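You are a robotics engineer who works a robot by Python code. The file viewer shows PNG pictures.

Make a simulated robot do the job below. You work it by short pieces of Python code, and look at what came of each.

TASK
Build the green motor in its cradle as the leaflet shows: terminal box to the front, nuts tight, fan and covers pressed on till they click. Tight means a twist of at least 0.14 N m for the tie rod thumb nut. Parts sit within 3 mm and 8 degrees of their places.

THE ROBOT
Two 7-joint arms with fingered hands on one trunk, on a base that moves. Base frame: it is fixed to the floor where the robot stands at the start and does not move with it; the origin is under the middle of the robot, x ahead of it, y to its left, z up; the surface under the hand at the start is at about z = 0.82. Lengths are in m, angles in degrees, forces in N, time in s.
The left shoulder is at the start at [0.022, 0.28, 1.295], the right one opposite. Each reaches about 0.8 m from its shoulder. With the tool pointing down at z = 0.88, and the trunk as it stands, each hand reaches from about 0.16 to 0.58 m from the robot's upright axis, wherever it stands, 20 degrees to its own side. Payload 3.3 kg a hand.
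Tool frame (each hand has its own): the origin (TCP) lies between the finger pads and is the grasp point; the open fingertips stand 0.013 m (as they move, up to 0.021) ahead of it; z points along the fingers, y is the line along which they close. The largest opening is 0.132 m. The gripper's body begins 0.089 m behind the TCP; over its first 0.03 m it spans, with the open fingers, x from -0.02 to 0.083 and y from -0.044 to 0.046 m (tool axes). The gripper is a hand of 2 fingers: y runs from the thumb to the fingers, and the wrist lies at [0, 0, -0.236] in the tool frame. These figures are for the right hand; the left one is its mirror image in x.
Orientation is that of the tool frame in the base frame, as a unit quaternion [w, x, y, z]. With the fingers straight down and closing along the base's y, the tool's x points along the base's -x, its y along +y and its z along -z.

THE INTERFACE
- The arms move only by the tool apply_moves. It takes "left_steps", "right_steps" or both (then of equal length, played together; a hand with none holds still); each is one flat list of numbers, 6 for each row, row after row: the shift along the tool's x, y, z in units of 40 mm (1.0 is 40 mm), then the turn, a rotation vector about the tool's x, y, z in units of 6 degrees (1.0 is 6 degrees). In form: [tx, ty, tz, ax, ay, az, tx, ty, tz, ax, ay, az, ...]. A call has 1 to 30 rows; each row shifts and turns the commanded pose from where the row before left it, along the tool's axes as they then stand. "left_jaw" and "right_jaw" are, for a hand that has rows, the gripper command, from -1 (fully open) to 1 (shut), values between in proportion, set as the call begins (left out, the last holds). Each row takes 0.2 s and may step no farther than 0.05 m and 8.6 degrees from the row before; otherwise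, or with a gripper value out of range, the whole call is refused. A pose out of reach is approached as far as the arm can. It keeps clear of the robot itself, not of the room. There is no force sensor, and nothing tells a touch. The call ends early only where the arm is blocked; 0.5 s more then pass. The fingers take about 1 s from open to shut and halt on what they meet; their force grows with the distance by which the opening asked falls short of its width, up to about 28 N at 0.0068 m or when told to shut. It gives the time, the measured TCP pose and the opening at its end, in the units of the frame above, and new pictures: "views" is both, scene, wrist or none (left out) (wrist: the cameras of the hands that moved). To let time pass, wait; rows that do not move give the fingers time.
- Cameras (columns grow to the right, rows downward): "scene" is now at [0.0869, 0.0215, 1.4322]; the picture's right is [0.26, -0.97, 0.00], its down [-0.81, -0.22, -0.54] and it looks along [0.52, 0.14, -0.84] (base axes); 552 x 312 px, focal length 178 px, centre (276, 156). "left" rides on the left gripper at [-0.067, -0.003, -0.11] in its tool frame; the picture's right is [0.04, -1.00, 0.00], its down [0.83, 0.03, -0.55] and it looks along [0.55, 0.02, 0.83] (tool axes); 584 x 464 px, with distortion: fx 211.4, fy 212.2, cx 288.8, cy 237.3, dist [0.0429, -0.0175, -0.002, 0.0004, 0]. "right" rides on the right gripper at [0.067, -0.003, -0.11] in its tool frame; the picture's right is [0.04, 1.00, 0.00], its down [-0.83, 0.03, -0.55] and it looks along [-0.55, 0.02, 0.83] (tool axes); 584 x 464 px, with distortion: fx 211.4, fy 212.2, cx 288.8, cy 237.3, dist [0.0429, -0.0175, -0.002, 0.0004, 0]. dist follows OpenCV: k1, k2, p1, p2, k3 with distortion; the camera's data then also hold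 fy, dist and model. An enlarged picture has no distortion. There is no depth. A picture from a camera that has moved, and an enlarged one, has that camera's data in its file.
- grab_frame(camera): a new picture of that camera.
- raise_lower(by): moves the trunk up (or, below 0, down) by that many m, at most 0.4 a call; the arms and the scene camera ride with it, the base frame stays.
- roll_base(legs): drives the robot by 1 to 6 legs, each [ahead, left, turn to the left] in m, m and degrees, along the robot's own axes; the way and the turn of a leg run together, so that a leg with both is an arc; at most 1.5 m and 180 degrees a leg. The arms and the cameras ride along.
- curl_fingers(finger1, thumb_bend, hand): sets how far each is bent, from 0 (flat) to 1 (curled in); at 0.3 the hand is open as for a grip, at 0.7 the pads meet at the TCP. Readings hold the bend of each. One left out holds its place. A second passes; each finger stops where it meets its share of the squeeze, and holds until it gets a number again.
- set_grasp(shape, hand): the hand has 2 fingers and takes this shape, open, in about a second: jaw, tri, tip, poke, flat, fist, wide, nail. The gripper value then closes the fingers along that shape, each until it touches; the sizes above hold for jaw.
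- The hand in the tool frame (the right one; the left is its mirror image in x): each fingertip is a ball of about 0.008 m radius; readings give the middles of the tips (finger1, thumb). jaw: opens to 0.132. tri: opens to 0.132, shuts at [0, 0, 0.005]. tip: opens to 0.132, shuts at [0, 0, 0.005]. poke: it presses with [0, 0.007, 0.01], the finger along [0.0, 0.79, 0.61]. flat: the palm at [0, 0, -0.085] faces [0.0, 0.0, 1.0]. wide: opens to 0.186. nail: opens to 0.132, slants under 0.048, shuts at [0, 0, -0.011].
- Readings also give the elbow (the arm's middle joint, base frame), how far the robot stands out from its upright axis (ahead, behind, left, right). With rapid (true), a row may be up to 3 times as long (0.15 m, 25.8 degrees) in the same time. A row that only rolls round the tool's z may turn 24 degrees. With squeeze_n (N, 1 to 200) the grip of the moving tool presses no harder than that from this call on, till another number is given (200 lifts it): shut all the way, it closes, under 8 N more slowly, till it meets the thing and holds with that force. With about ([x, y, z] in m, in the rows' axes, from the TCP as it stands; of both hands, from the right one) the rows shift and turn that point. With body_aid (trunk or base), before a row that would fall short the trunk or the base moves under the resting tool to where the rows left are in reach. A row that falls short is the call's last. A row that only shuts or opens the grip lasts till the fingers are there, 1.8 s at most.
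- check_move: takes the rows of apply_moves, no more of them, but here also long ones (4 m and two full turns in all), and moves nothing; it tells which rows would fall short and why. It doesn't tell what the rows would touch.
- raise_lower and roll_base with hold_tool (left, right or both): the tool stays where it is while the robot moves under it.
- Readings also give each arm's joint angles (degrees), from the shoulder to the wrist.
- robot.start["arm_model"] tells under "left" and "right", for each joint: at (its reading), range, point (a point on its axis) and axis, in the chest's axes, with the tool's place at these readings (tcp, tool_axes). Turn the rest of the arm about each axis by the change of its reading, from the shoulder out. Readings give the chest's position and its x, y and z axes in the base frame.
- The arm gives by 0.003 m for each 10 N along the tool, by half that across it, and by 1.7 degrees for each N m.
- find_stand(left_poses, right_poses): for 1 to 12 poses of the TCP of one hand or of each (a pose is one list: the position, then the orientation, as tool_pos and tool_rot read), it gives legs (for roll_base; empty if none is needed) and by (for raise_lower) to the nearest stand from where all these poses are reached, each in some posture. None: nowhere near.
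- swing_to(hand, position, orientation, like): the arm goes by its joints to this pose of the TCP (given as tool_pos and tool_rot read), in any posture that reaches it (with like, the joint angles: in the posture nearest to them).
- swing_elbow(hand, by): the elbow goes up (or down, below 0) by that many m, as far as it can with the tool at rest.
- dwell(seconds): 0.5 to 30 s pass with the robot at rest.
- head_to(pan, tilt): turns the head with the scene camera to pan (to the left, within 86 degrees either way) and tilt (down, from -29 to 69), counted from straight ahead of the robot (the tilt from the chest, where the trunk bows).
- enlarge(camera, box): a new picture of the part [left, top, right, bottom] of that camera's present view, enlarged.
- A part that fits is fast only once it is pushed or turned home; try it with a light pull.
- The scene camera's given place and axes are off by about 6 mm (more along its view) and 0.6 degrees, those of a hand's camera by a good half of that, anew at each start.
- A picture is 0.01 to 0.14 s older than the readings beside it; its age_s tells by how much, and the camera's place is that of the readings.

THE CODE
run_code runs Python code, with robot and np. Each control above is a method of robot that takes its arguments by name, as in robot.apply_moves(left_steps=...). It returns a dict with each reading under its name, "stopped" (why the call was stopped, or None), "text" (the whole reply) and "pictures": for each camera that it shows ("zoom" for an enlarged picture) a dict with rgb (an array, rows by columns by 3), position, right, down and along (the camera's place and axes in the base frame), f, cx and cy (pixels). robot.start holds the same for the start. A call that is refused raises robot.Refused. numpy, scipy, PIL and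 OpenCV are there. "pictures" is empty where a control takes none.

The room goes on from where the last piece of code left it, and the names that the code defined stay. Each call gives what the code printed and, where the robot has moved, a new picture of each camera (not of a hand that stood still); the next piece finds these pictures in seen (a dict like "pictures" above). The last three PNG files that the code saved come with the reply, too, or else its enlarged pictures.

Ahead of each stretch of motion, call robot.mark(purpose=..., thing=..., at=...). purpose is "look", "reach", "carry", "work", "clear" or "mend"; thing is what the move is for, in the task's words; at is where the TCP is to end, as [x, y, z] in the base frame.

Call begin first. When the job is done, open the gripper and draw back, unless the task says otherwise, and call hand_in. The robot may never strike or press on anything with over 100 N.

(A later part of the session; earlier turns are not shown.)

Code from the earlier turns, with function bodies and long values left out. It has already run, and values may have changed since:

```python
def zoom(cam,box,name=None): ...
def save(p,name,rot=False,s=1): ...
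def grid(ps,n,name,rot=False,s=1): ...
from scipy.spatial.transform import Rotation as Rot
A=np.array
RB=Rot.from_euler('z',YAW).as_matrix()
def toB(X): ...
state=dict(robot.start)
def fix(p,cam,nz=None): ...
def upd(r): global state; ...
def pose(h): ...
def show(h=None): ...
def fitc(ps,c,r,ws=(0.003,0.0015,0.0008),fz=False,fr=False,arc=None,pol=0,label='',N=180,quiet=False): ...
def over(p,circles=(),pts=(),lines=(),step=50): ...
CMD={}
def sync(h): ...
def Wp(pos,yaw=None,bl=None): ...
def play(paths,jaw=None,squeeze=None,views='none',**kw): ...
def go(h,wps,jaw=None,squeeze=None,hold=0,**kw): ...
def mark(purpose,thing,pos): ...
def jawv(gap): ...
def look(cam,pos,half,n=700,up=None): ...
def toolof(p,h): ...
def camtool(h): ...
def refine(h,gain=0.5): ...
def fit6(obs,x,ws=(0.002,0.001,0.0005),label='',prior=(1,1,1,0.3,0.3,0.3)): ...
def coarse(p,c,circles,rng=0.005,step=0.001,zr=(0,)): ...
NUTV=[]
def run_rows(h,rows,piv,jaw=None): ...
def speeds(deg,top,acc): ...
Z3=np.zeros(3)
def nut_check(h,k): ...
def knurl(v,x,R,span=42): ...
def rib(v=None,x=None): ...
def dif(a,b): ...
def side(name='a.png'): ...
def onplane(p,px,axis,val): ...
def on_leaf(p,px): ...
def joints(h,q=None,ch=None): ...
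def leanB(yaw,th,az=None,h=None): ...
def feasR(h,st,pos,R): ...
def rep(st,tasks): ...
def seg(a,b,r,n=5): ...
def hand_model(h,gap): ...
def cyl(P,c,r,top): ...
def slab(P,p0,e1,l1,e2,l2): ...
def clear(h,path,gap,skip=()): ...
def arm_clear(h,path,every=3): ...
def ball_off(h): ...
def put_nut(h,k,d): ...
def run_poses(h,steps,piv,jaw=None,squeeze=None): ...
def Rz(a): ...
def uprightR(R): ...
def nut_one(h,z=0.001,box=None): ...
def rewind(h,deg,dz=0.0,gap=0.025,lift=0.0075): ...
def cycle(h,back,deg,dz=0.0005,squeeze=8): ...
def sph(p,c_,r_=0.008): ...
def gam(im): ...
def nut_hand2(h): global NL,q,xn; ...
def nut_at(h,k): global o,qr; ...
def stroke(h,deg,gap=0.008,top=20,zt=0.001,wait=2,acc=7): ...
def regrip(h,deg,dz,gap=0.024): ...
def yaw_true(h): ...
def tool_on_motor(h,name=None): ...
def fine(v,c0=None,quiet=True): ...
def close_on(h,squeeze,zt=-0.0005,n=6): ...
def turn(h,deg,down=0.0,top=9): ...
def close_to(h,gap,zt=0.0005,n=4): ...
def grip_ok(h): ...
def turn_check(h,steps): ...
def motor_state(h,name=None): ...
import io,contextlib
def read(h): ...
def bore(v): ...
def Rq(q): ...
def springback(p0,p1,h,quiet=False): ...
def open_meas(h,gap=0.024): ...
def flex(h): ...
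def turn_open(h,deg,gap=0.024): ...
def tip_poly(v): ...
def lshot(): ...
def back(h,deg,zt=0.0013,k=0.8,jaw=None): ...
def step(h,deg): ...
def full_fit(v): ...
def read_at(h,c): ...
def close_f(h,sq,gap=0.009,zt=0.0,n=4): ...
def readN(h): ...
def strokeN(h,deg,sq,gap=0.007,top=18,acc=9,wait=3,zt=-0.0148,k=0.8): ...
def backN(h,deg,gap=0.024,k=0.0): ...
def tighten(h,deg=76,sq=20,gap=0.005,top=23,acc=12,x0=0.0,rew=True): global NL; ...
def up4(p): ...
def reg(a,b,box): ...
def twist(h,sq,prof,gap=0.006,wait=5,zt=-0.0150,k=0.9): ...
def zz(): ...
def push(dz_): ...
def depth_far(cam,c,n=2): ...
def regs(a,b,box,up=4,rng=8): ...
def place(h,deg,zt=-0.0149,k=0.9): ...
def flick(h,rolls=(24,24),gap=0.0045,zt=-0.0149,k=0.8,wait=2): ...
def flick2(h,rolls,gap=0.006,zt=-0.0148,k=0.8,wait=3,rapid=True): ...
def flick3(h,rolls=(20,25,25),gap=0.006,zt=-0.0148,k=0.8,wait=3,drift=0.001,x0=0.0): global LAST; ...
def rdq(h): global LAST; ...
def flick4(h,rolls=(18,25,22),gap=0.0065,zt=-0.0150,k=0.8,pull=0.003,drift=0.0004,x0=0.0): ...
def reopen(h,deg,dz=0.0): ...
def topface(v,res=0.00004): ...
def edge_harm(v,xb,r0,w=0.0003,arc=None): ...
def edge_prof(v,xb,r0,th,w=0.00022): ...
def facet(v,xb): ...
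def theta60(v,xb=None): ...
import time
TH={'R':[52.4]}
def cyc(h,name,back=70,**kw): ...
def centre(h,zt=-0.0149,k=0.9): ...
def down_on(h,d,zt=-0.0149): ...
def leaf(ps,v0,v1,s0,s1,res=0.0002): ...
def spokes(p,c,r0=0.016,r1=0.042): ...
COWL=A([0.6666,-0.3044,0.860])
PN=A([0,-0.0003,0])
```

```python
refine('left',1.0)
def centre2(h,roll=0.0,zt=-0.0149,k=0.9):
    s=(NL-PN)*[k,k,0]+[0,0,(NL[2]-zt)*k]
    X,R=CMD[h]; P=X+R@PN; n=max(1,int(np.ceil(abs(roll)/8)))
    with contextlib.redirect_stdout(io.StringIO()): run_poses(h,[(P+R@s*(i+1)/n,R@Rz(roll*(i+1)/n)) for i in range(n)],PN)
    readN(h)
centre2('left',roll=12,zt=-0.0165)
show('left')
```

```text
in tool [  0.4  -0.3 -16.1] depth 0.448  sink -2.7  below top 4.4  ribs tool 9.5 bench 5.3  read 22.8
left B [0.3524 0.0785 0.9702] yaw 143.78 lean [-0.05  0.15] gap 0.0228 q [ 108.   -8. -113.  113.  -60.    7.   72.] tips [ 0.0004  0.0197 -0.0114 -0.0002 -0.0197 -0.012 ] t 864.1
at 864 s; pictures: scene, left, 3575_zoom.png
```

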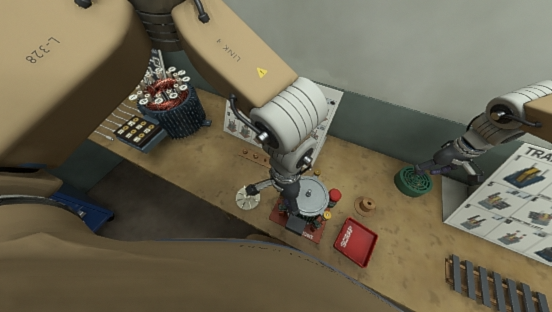

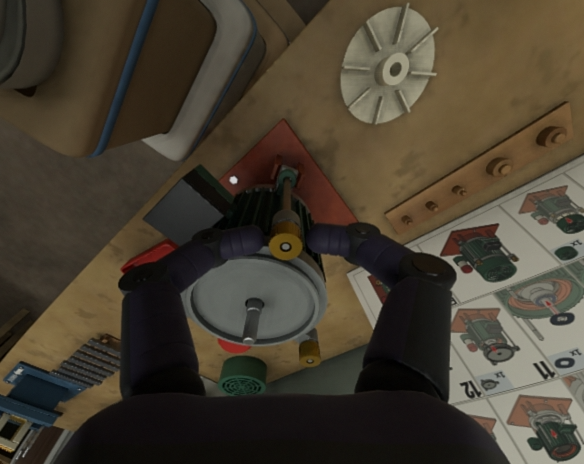

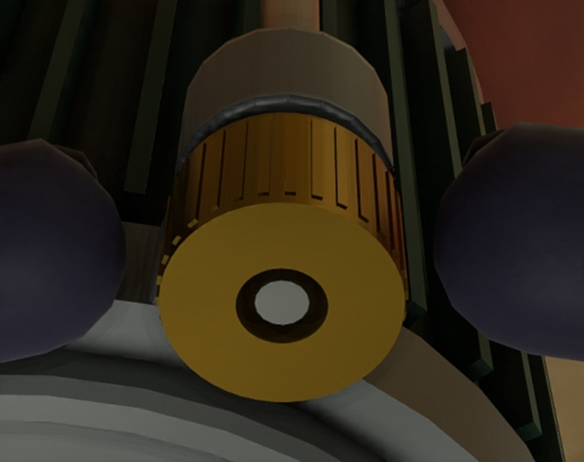

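```python
cyc('left','L',back=45,rolls=(22,23),gap=0.0075,drift=0.0,k=0.8,zt=-0.0166)
```

```text
t 866.4 err in tool [-1.6  0.7 -0.9] yaw err 0.49 sink 4.2 tips z -12.0
   in tool [ -0.1  -0.4 -17.5] depth 0.439  sink -3.4  below top 6.7  ribs tool 9.0 bench 4.9  read 22.0
>>> gained 0.5 deg (by depth 2.2)
theta60 [28.91  0.26  2.47] gain mod 60: 24.5
at 868 s; pictures: scene, 3579_zoom.png
```

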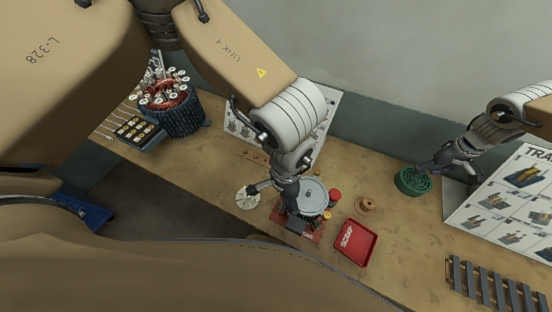

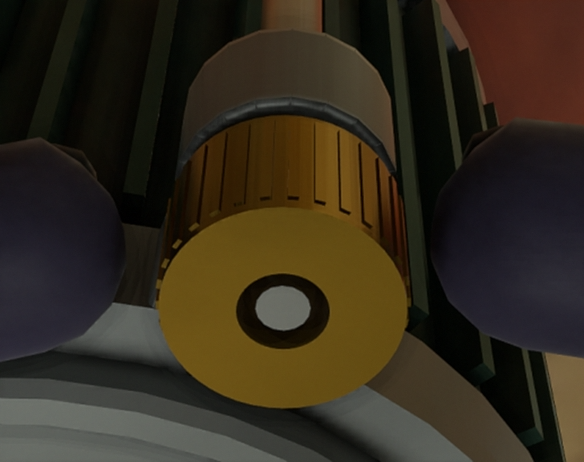

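```python
def gain(name): return (TH[name][-2]-TH[name][-1]+8)%60-8
for i in range(3):
    if np.hypot(*(NL-PN)[:2])>0.0009: centre2('left',zt=-0.0169)
    ok=cyc('left','L',back=45,rolls=(22,23),gap=0.0065,drift=0.0,k=0.8,zt=-0.0169)
    if not ok or gain('L')<5: break
print(TH['L'])
```

```text
t 870.5 err in tool [8.3 1.4 1.5] yaw err 0.07 sink 8.7 tips z -12.4
   in tool [ -1.2  -1.6 -16.1] depth 0.428  sink -3.1  below top 5.6  ribs tool 10.9 bench 8.0  read 23.5
>>> gained 8.9 deg (by depth 4.0)
theta60 [20.01  0.43  2.42] gain mod 60: 8.9
[np.float64(48.93253765948859), np.float64(32.52777756779781), np.float64(15.778822918394468), np.float64(53.42562499156088), np.float64(28.90509735952483), np.float64(20.012618140629826)]
at 873 s; pictures: scene, 3583_zoom.png
```

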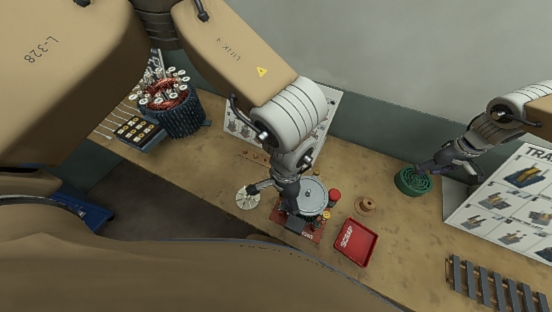

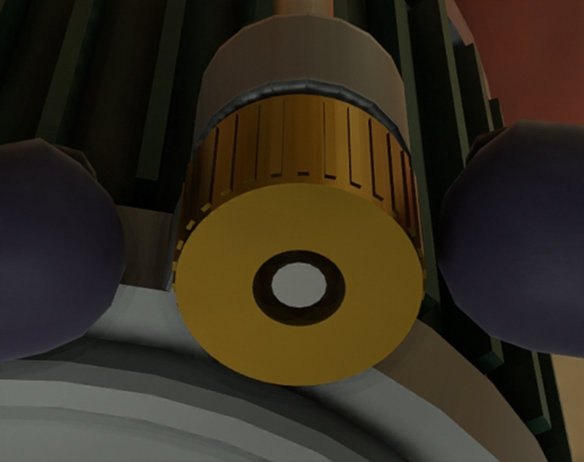

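```python
refine('left',1.0)
for i in range(3):
    if np.hypot(*(NL-PN)[:2])>0.0007: centre2('left',zt=-0.0169)
    ok=cyc('left','L',back=45,rolls=(22,23),gap=0.008,drift=0.0,k=0.8,zt=-0.0169)
    if not ok or gain('L')<5: break
print(np.round(TH['L'],1))
```

```text
in tool [ -0.1  -0.1 -17.4] depth 0.428  sink -3.1  below top 6.9  ribs tool 0.4 bench 7.9  read 23.5
   t 875.4 err in tool [-4.3 -0.7  0.1] yaw err 0.09 sink 5.9 tips z -12.3
   in tool [  0.7   0.7 -16.4] depth 0.431  sink -2.3  below top 5.4  ribs tool 9.8 bench 5.3  read 21.8
>>> gained 2.7 deg (by depth -1.1)
theta60 [5.31 0.22 2.63] gain mod 60: 14.7
   in tool [  0.4   0.5 -16.5] depth 0.424  sink -2.3  below top 5.5  ribs tool 9.9 bench 5.3  read 21.8
   t 880.1 err in tool [ 3.5 -0.4 -1. ] yaw err -0.48 sink 5.9 tips z -12.5
   in tool [ -0.6  -1.8 -17.3] depth 0.428  sink -3.2  below top 7.0  ribs tool 5.9 bench 3.3  read 22.1
>>> gained 2.0 deg (by depth 1.1)
theta60 [3.27 0.16 2.64] gain mod 60: 2.0
[48.9 32.5 15.8 53.4 28.9 20.   5.3  3.3]
at 882 s; pictures: scene, 3590_zoom.png, 3592_zoom.png, 3595_zoom.png
```

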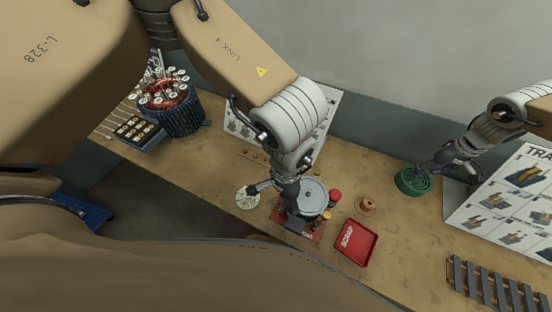

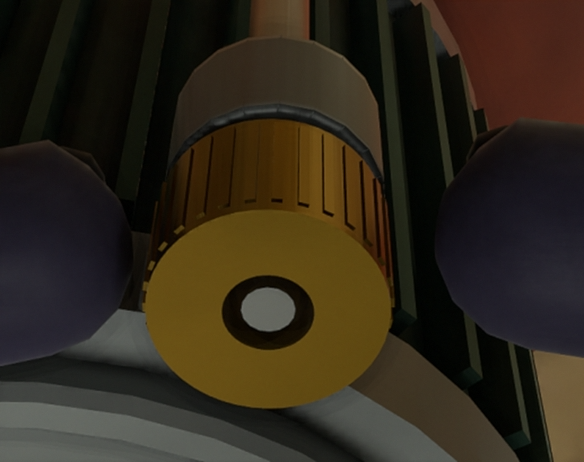

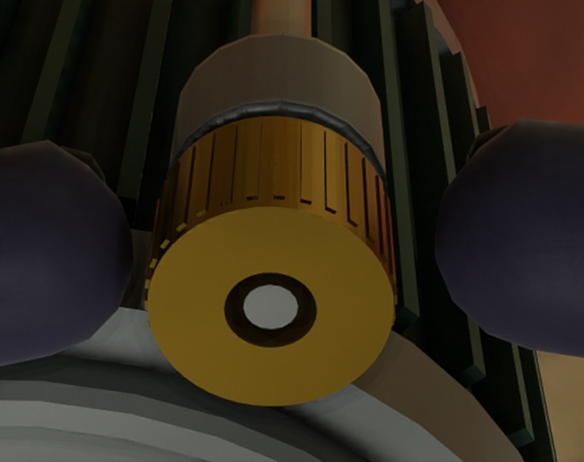

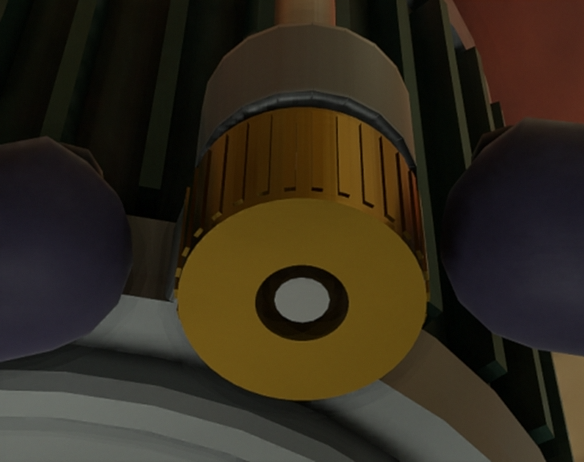

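```python
refine('left',1.0)
centre2('left',roll=-8,zt=-0.0160)
ok=cyc('left','L',back=70,rolls=(20,25,25),gap=0.0072,drift=0.0,k=0.9,zt=-0.0160)
show('left')
```

```text
in tool [ -0.3  -0.1 -15.5] depth 0.430  sink -3.2  below top 5.2  ribs tool 11.4 bench 3.2  read 22.1
   t 884.9 err in tool [-7.8 -1.5 -0.9] yaw err -0.03 sink 8.2 tips z -13.2
   in tool [  1.1   1.2 -16.8] depth 0.422  sink -2.9  below top 5.9  ribs tool 3.1 bench 5.8  read 22.5
>>> gained -2.5 deg (by depth 2.2)
theta60 [53.81  0.05  2.62] gain mod 60: 9.5
left B [0.3526 0.0793 0.9695] yaw 152.13 lean [-0.19 -0.17] gap 0.0225 q [ 108.   -8. -113.  113.  -60.    6.   80.] tips [ 0.0005  0.0203 -0.011   0.0002 -0.0196 -0.0109] t 886.9
at 887 s; pictures: scene, left, 3599_zoom.png, 3602_zoom.png
```

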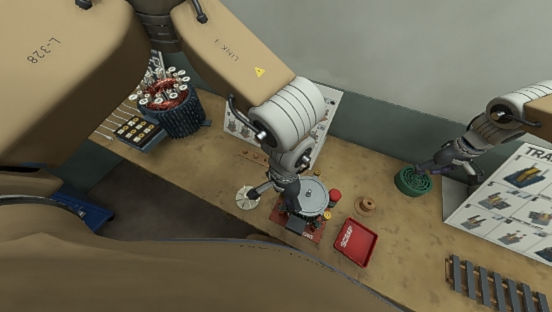

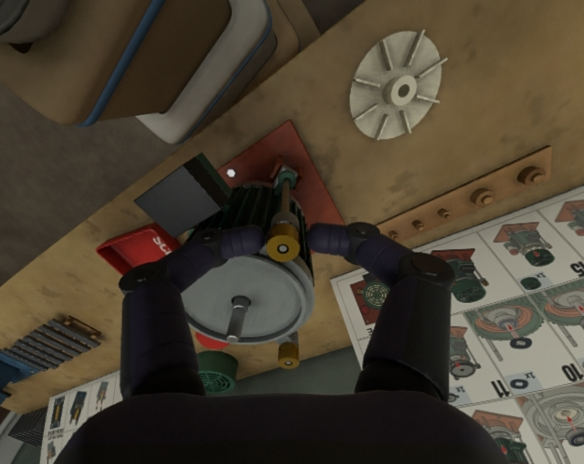

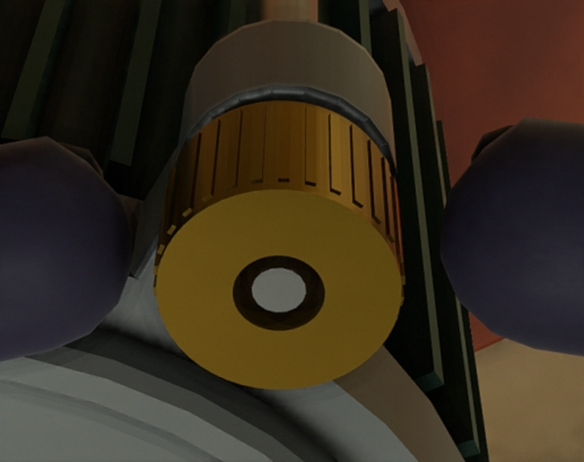

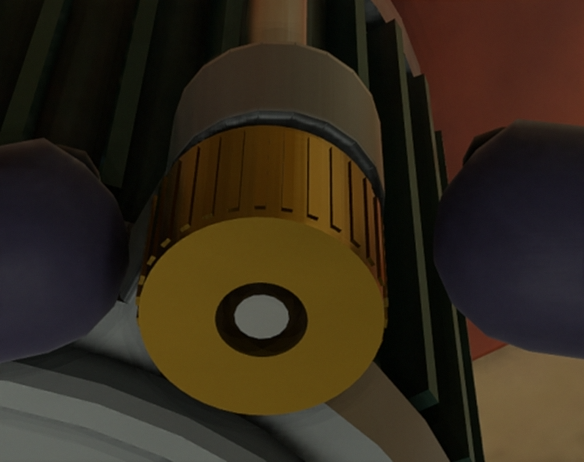

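```python
refine('left',1.0)
centre2('left',roll=8,zt=-0.0172)
box=[244,200,330,274]
r0=robot.enlarge(camera='left',box=box); print([k for k in r0 if k!='pictures'], {k:(v if np.isscalar(v) else '') for k,v in r0['pictures']['zoom'].items()}); print(r0['text'][:300])
```

```text
in tool [ -0.7  -0.2 -17. ] depth 0.423  sink -2.9  below top 6.0  ribs tool 9.4 bench 5.6  read 22.5
['stopped', 'text', '6.28 times; it has an f, cx and cy of its own'] {'position': '', 'right': '', 'down': '', 'along': '', 'f': 1326.8, 'cx': 303.3, 'cy': 232.4, 'age_s': 0.031, 'rgb': ''}
6.28 times; it has an f, cx and cy of its own
at 887 s; pictures: scene, left, 3606_zoom.png, 3607_zoom.png
```

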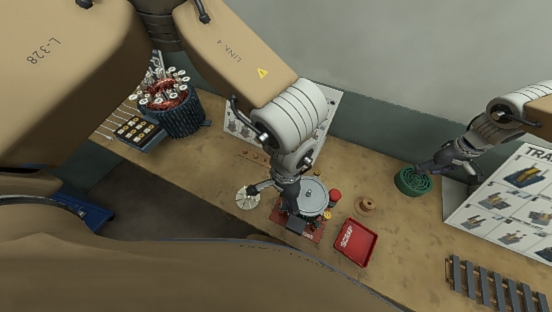

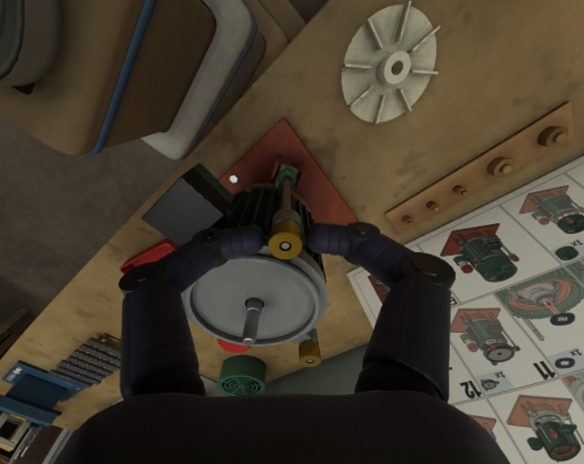

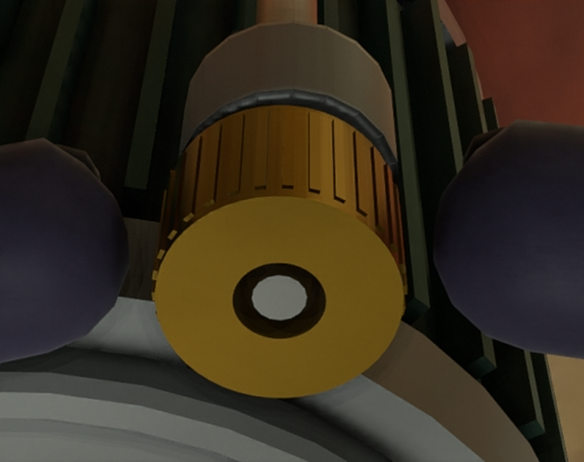

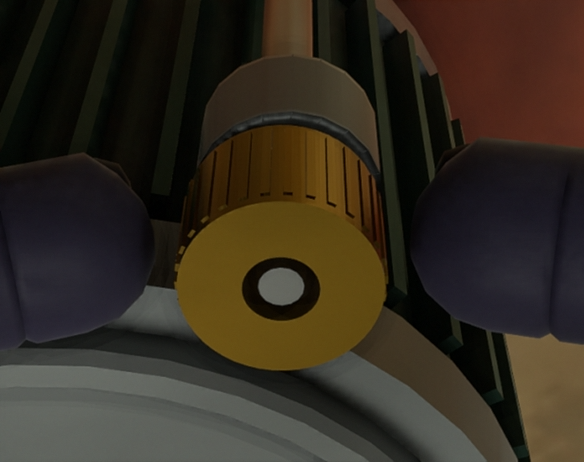

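```python
h='left'
s=(NL-PN)*[0.9,0.9,0]
rows=[(s,0),(Z3,0),(Z3,0),(A([0,0,-0.002]),0)]
t0=state['t']
with contextlib.redirect_stdout(io.StringIO()): r=run_rows(h,rows,PN,jaw=jawv(0.0072))
t1=state['t']; st1=dict(state); P1=pose(h)
FR=[]
for i in range(4):
    FR.append(robot.enlarge(camera='left',box=box)['pictures']['zoom'])
    if i<3: time.sleep(0.25)
with contextlib.redirect_stdout(io.StringIO()): r=run_rows(h,[(Z3,0)],PN,jaw=jawv(0.0235))
t2=state['t']
FR.append(robot.enlarge(camera='left',box=box)['pictures']['zoom'])
print(t0,t1,t2,[f['age_s'] for f in FR],st1['left_finger_gap'],st1['left_fingertips'])
print('err',np.round(P1[1].T@(P1[0]-pose(h)[0])*1e3,2),np.round(np.degrees(Rot.from_matrix(pose(h)[1].T@P1[1]).as_rotvec()),2))
grid([r0['pictures']['zoom']]+FR,3,'a.png')
```

```text
887.5 889.0 890.9 [0.039, 0.042, 0.045, 0.024, 0.016] 0.0063 [[0.0002, 0.0083, -0.0133], [0.0, -0.0115, -0.0129]]
err [-4.13 -1.52  0.68] [-0.3   0.29  0.11]
at 891 s; pictures: scene, a.png
```

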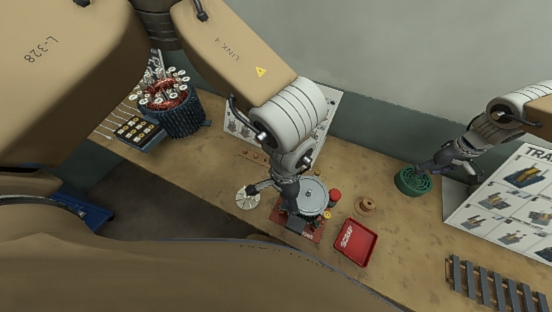

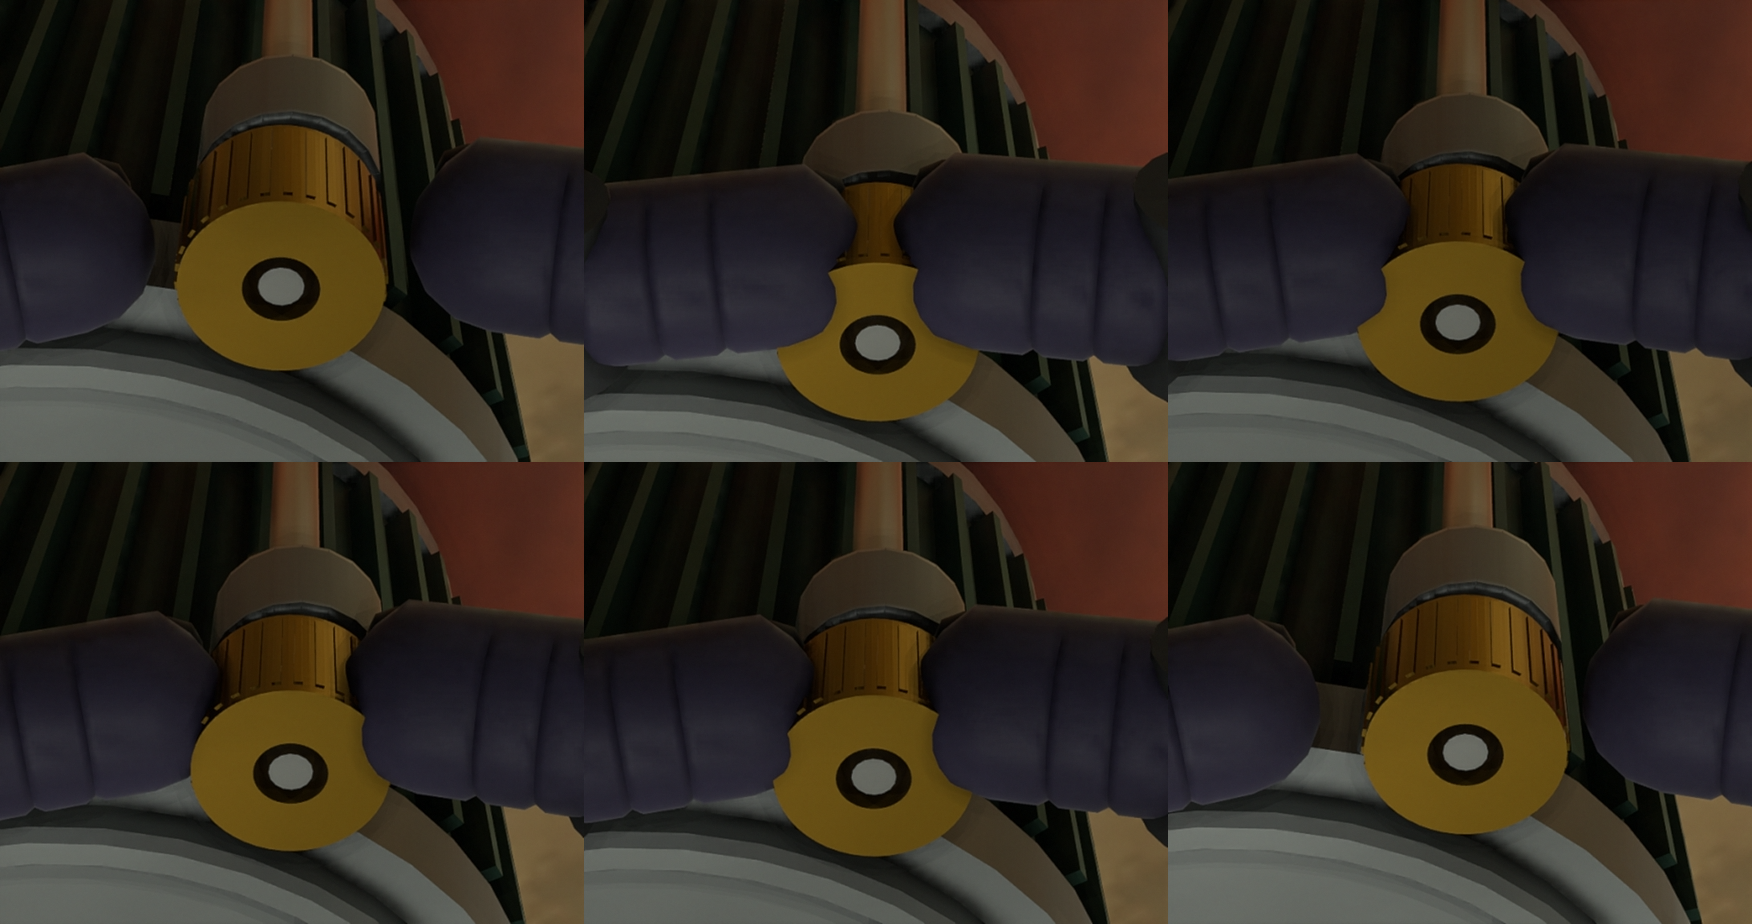

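```python
LAST=None; rdq('left'); print(theta60(NUTV[-1]))
mark('reach','fan cowl',(COWL[0],COWL[1],0.856))
upd(robot.set_grasp(shape='jaw',hand='right')); sync('right'); refine('right',1.0)
qc=look('right',COWL,0.07,800); xc2=fitc([qc],COWL,0.0539,fz=False,fr=True,label='cowl'); X,R=camtool('right'); print(X,xc2[:3]-X,spokes(qc,xc2)); show('right')
save(over(qc,[xc2]),'a.png')
```

```text
in tool [  1.3  -1.5 -14.8] depth 0.430  sink -3.4  below top 3.6  ribs tool 7.7 bench 5.0  read 22.3
(np.float64(53.00579954891816), np.float64(0.08091714092133806), np.float64(2.7262916238775032))
cowl c [ 0.6661 -0.3044  0.8589] dia 0.1078 med 0.01 inl 1.00 n 180
[ 0.6638 -0.3054  0.9039] [ 0.0024  0.001  -0.045 ] (np.float64(15.910346466828678), np.float64(15.5))
right B [ 0.6653 -0.3046  0.9051] yaw 30.64 lean [-0.14  0.21] gap 0.1258 q [  92.   29. -127.   51.  -61.   23.    9.] tips [-0.0002  0.0707  0.0059  0.0006 -0.0717  0.0046] t 891.8
at 892 s; pictures: scene, right, a.png
```

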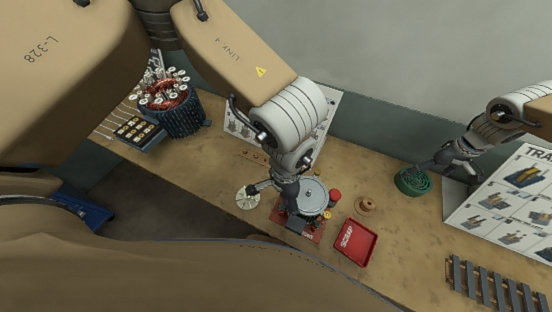

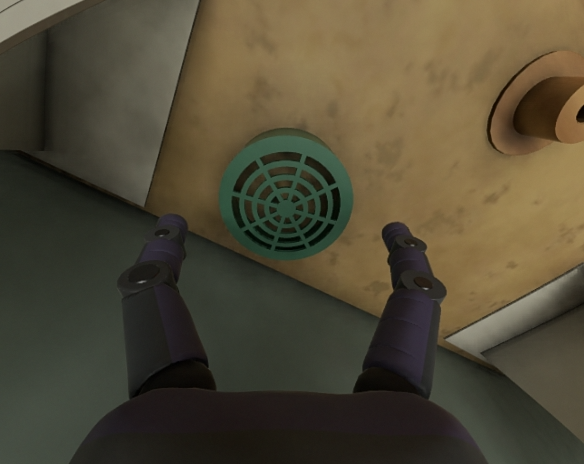

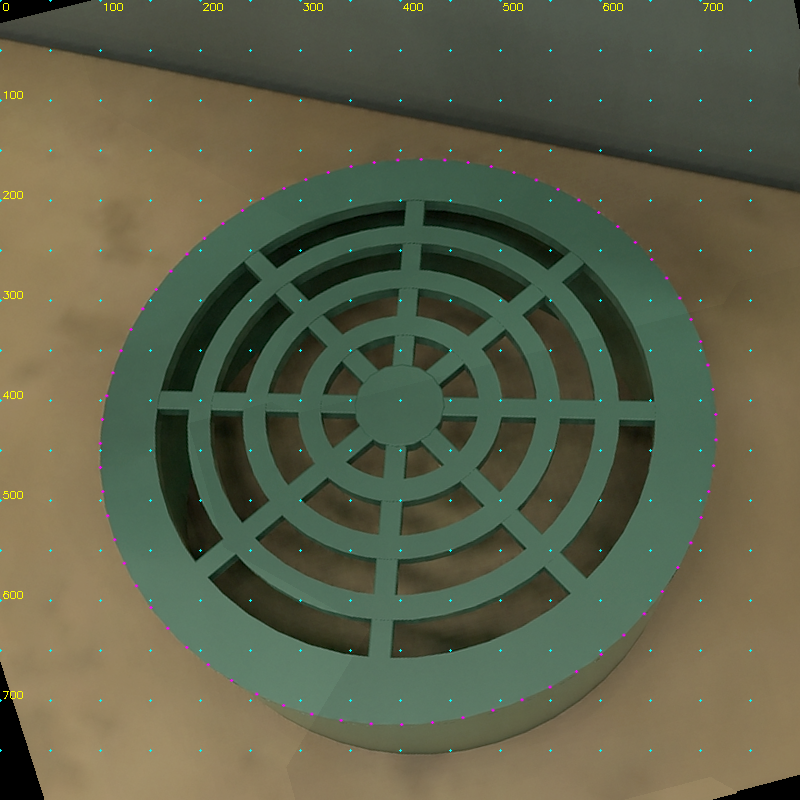

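```python
X,R=CMD['right']; d=xc2[:3]-camtool('right')[0]; p=toB(X)+d+[0,0,-0.004]
go('right',[Wp((p[0],p[1],p[2]+0.028),R,0.012),Wp(p,R)],vmax=0.02,vend=0.006)
def cowl_in(h='right',z=-0.004,label='cowl',tilt=True):
    X,R=camtool(h); c=X+toB(R@A([0,0,z])); q=look(h,c,0.066,900)
    c=coarse(q,c,[(0.0539,0),(0.0438,0)],rng=0.005,step=0.001,zr=(-0.004,-0.002,0,0.002,0.004))
    x=fit6([(q,(0,0,0),0.0539),(q,(0,0,0),0.0078)],np.r_[c,0,0,0],ws=(0.0015,0.0007,0.0004),label=label,prior=(1,1,1,0.3,0.3,1e-6) if tilt else (1,1,1,1e-5,1e-5,1e-6))
    l=R.T@RB@(x[:3]-X); print('   in tool',np.round(l*1e3,2)); return x,l,q
x,l,q=cowl_in(); save(over(q,[np.r_[x[:3],0.0539],np.r_[x[:3],0.0078]]),'a.png'); print(state['right_fingertips'])
```

```text
right err mm [-0.06 -0.75  0.16] deg [ 0.04  0.08 -0.07]
right B [ 0.6669 -0.3047  0.8557] yaw 30.64 lean [-0.14  0.21] gap 0.1313 q [  82.   23. -125.   37.  -58.   24.    4.] tips [-0.0005  0.0742  0.0048  0.0001 -0.0749  0.0044] t 893.7
cowl c [ 0.6667 -0.304   0.8595] lean,yaw [-0.11  0.11 -0.  ] med 0.04 inl 1.00 n 224
   in tool [ 0.34 -0.44 -4.25]
[[-0.0005, 0.0742, 0.0048], [0.0001, -0.0749, 0.0044]]
at 894 s; pictures: scene, right, a.png
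```

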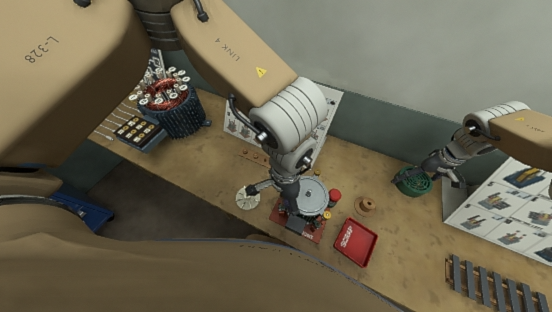

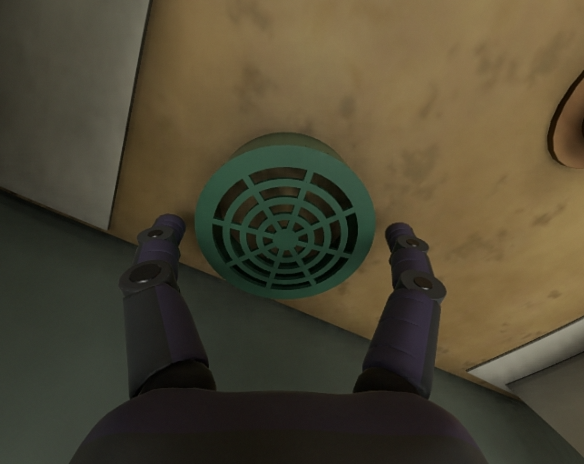

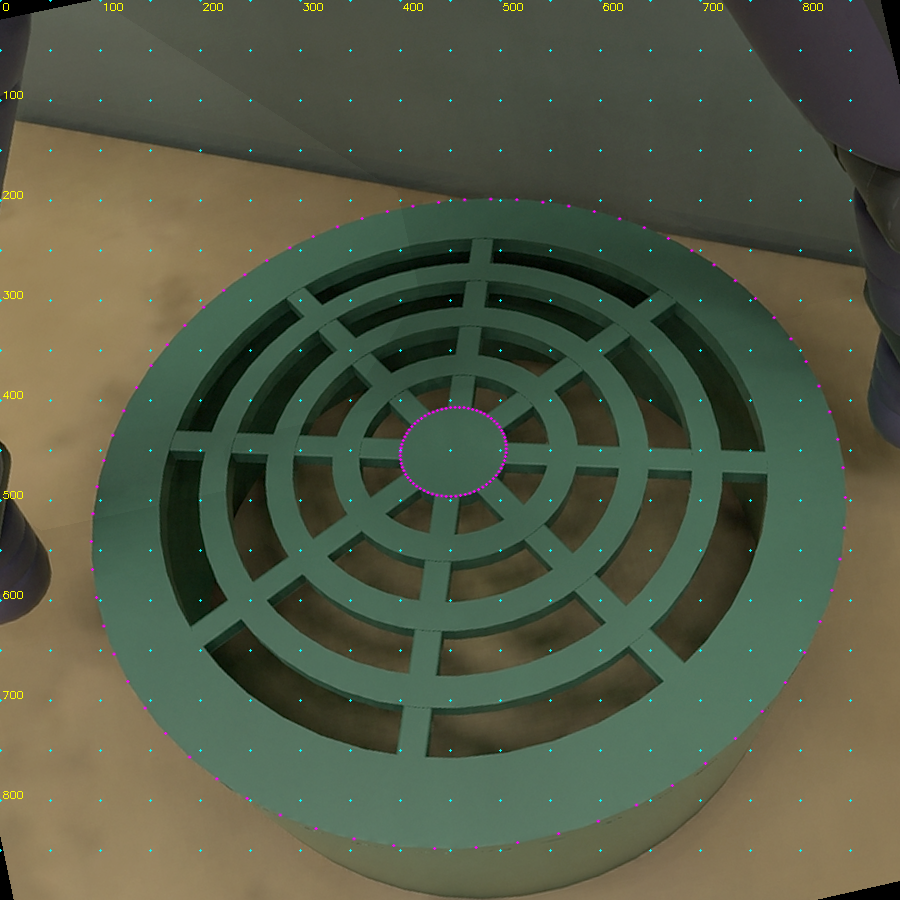

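```python
X,R=CMD['right']; Xn=X+R@A([0.0003,0,0])
play({'right':[(Xn,R)]*5},jaw={'right':jawv(0.099)},squeeze=200)
x,l,q=cowl_in(); print(state['right_fingertips'])
time.sleep(0.5); x,l,q=cowl_in()
save(zoom('right',[140,180,430,320]),'a.png')
```

```text
right err mm [-0.39 -0.85 -0.24] deg [ 0.04  0.08 -0.07]
right B [ 0.6663 -0.305   0.8553] yaw 30.64 lean [-0.14  0.21] gap 0.1029 q [  82.   24. -124.   37.  -58.   24.    4.] tips [ 0.0001  0.0577  0.0062  0.0003 -0.0586  0.005 ] t 895.8
cowl c [ 0.6666 -0.304   0.8595] lean,yaw [-0.14  0.12  0.  ] med 0.05 inl 1.00 n 217
   in tool [-0.13 -0.36 -4.57]
[[0.0001, 0.0577, 0.0062], [0.0003, -0.0586, 0.005]]
cowl c [ 0.6666 -0.304   0.8595] lean,yaw [-0.14  0.11  0.  ] med 0.05 inl 1.00 n 220
   in tool [-0.13 -0.36 -4.56]
at 896 s; pictures: scene, right, a.png
```

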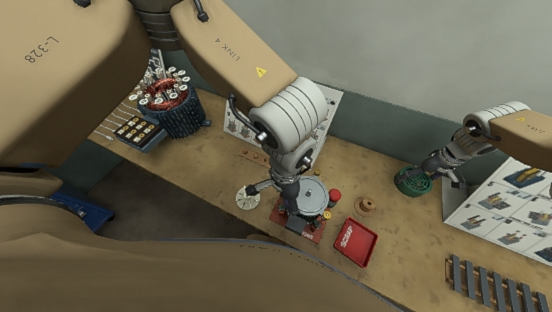

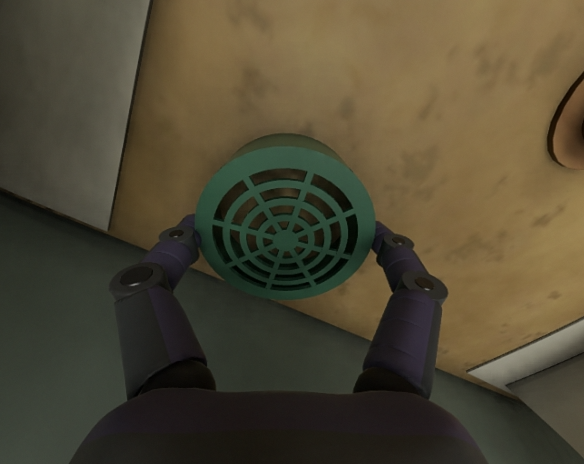

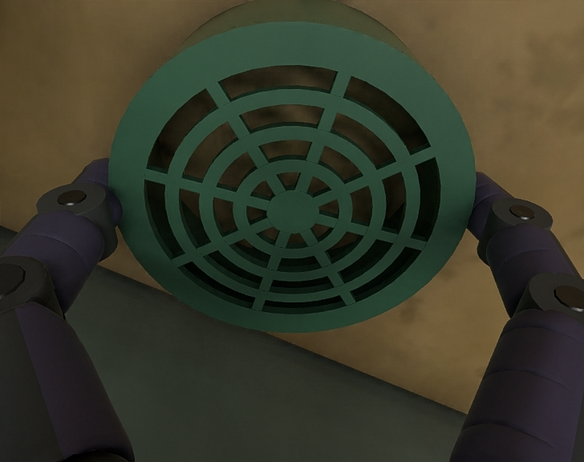

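```python
mark('look','fan cowl',(COWL[0],COWL[1],0.8525))
boxc=[186,136,386,306]
Z=[(state['t'],robot.enlarge(camera='right',box=boxc)['pictures']['zoom'])]
X,R=CMD['right']; Xg=X.copy()
with contextlib.redirect_stdout(io.StringIO()): play({'right':[(X+R@A([0,0,0.003]),R)]})
Z.append((state['t'],robot.enlarge(camera='right',box=boxc)['pictures']['zoom'])); print(state['t'],state['right_fingertips'],state['right_finger_gap'])
for dt in (0.5,0.5,1.5):
    upd(robot.dwell(seconds=dt)); Z.append((state['t'],robot.enlarge(camera='right',box=boxc)['pictures']['zoom'])); print(state['t'],state['right_fingertips'],state['right_finger_gap'])
def cowl_raw(raw,h='right',z=-0.005):
    X,R=toolof(raw,h); X=toB(X); pf=fix(raw,h); c=X+toB(R@A([0,-0.0004,z]))
    c=coarse(pf,c,[(0.0539,0)],rng=0.002,step=0.001,zr=(-0.003,-0.002,-0.001,0,0.001))
    with contextlib.redirect_stdout(io.StringIO()): x=fit6([(pf,(0,0,0),0.0539),(pf,(0,0,0),0.0078)],np.r_[c,0,0,0],ws=(0.0015,0.0007,0.0005),prior=(1,1,1,0.3,0.3,1e-6))
    return R.T@RB@(x[:3]-X)*1e3
for t_,z_ in Z: print(t_,z_['age_s'],np.round(cowl_raw(z_),2))
```

```text
896.5 [[0.0001, 0.0577, 0.0062], [0.0003, -0.0599, 0.0052]] 0.1022
897.0 [[0.0001, 0.0577, 0.0062], [0.0003, -0.0599, 0.0052]] 0.1016
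897.5 [[0.0001, 0.0577, 0.0062], [0.0003, -0.0599, 0.0052]] 0.1017
899.0 [[0.0001, 0.0577, 0.0062], [0.0003, -0.0599, 0.0052]] 0.1019
895.8 0.015 [-0.12 -0.34 -4.58]
896.5 0.014 [-0.15 -0.31 -5.26]
897.0 0.023 [-0.13 -0.41 -5.49]
897.5 0.032 [-0.15 -0.51 -5.57]
899.0 0.029 [-0.15 -0.38 -5.61]
at 899 s; pictures: scene, 3655_zoom.png, 3657_zoom.png, 3659_zoom.png
```

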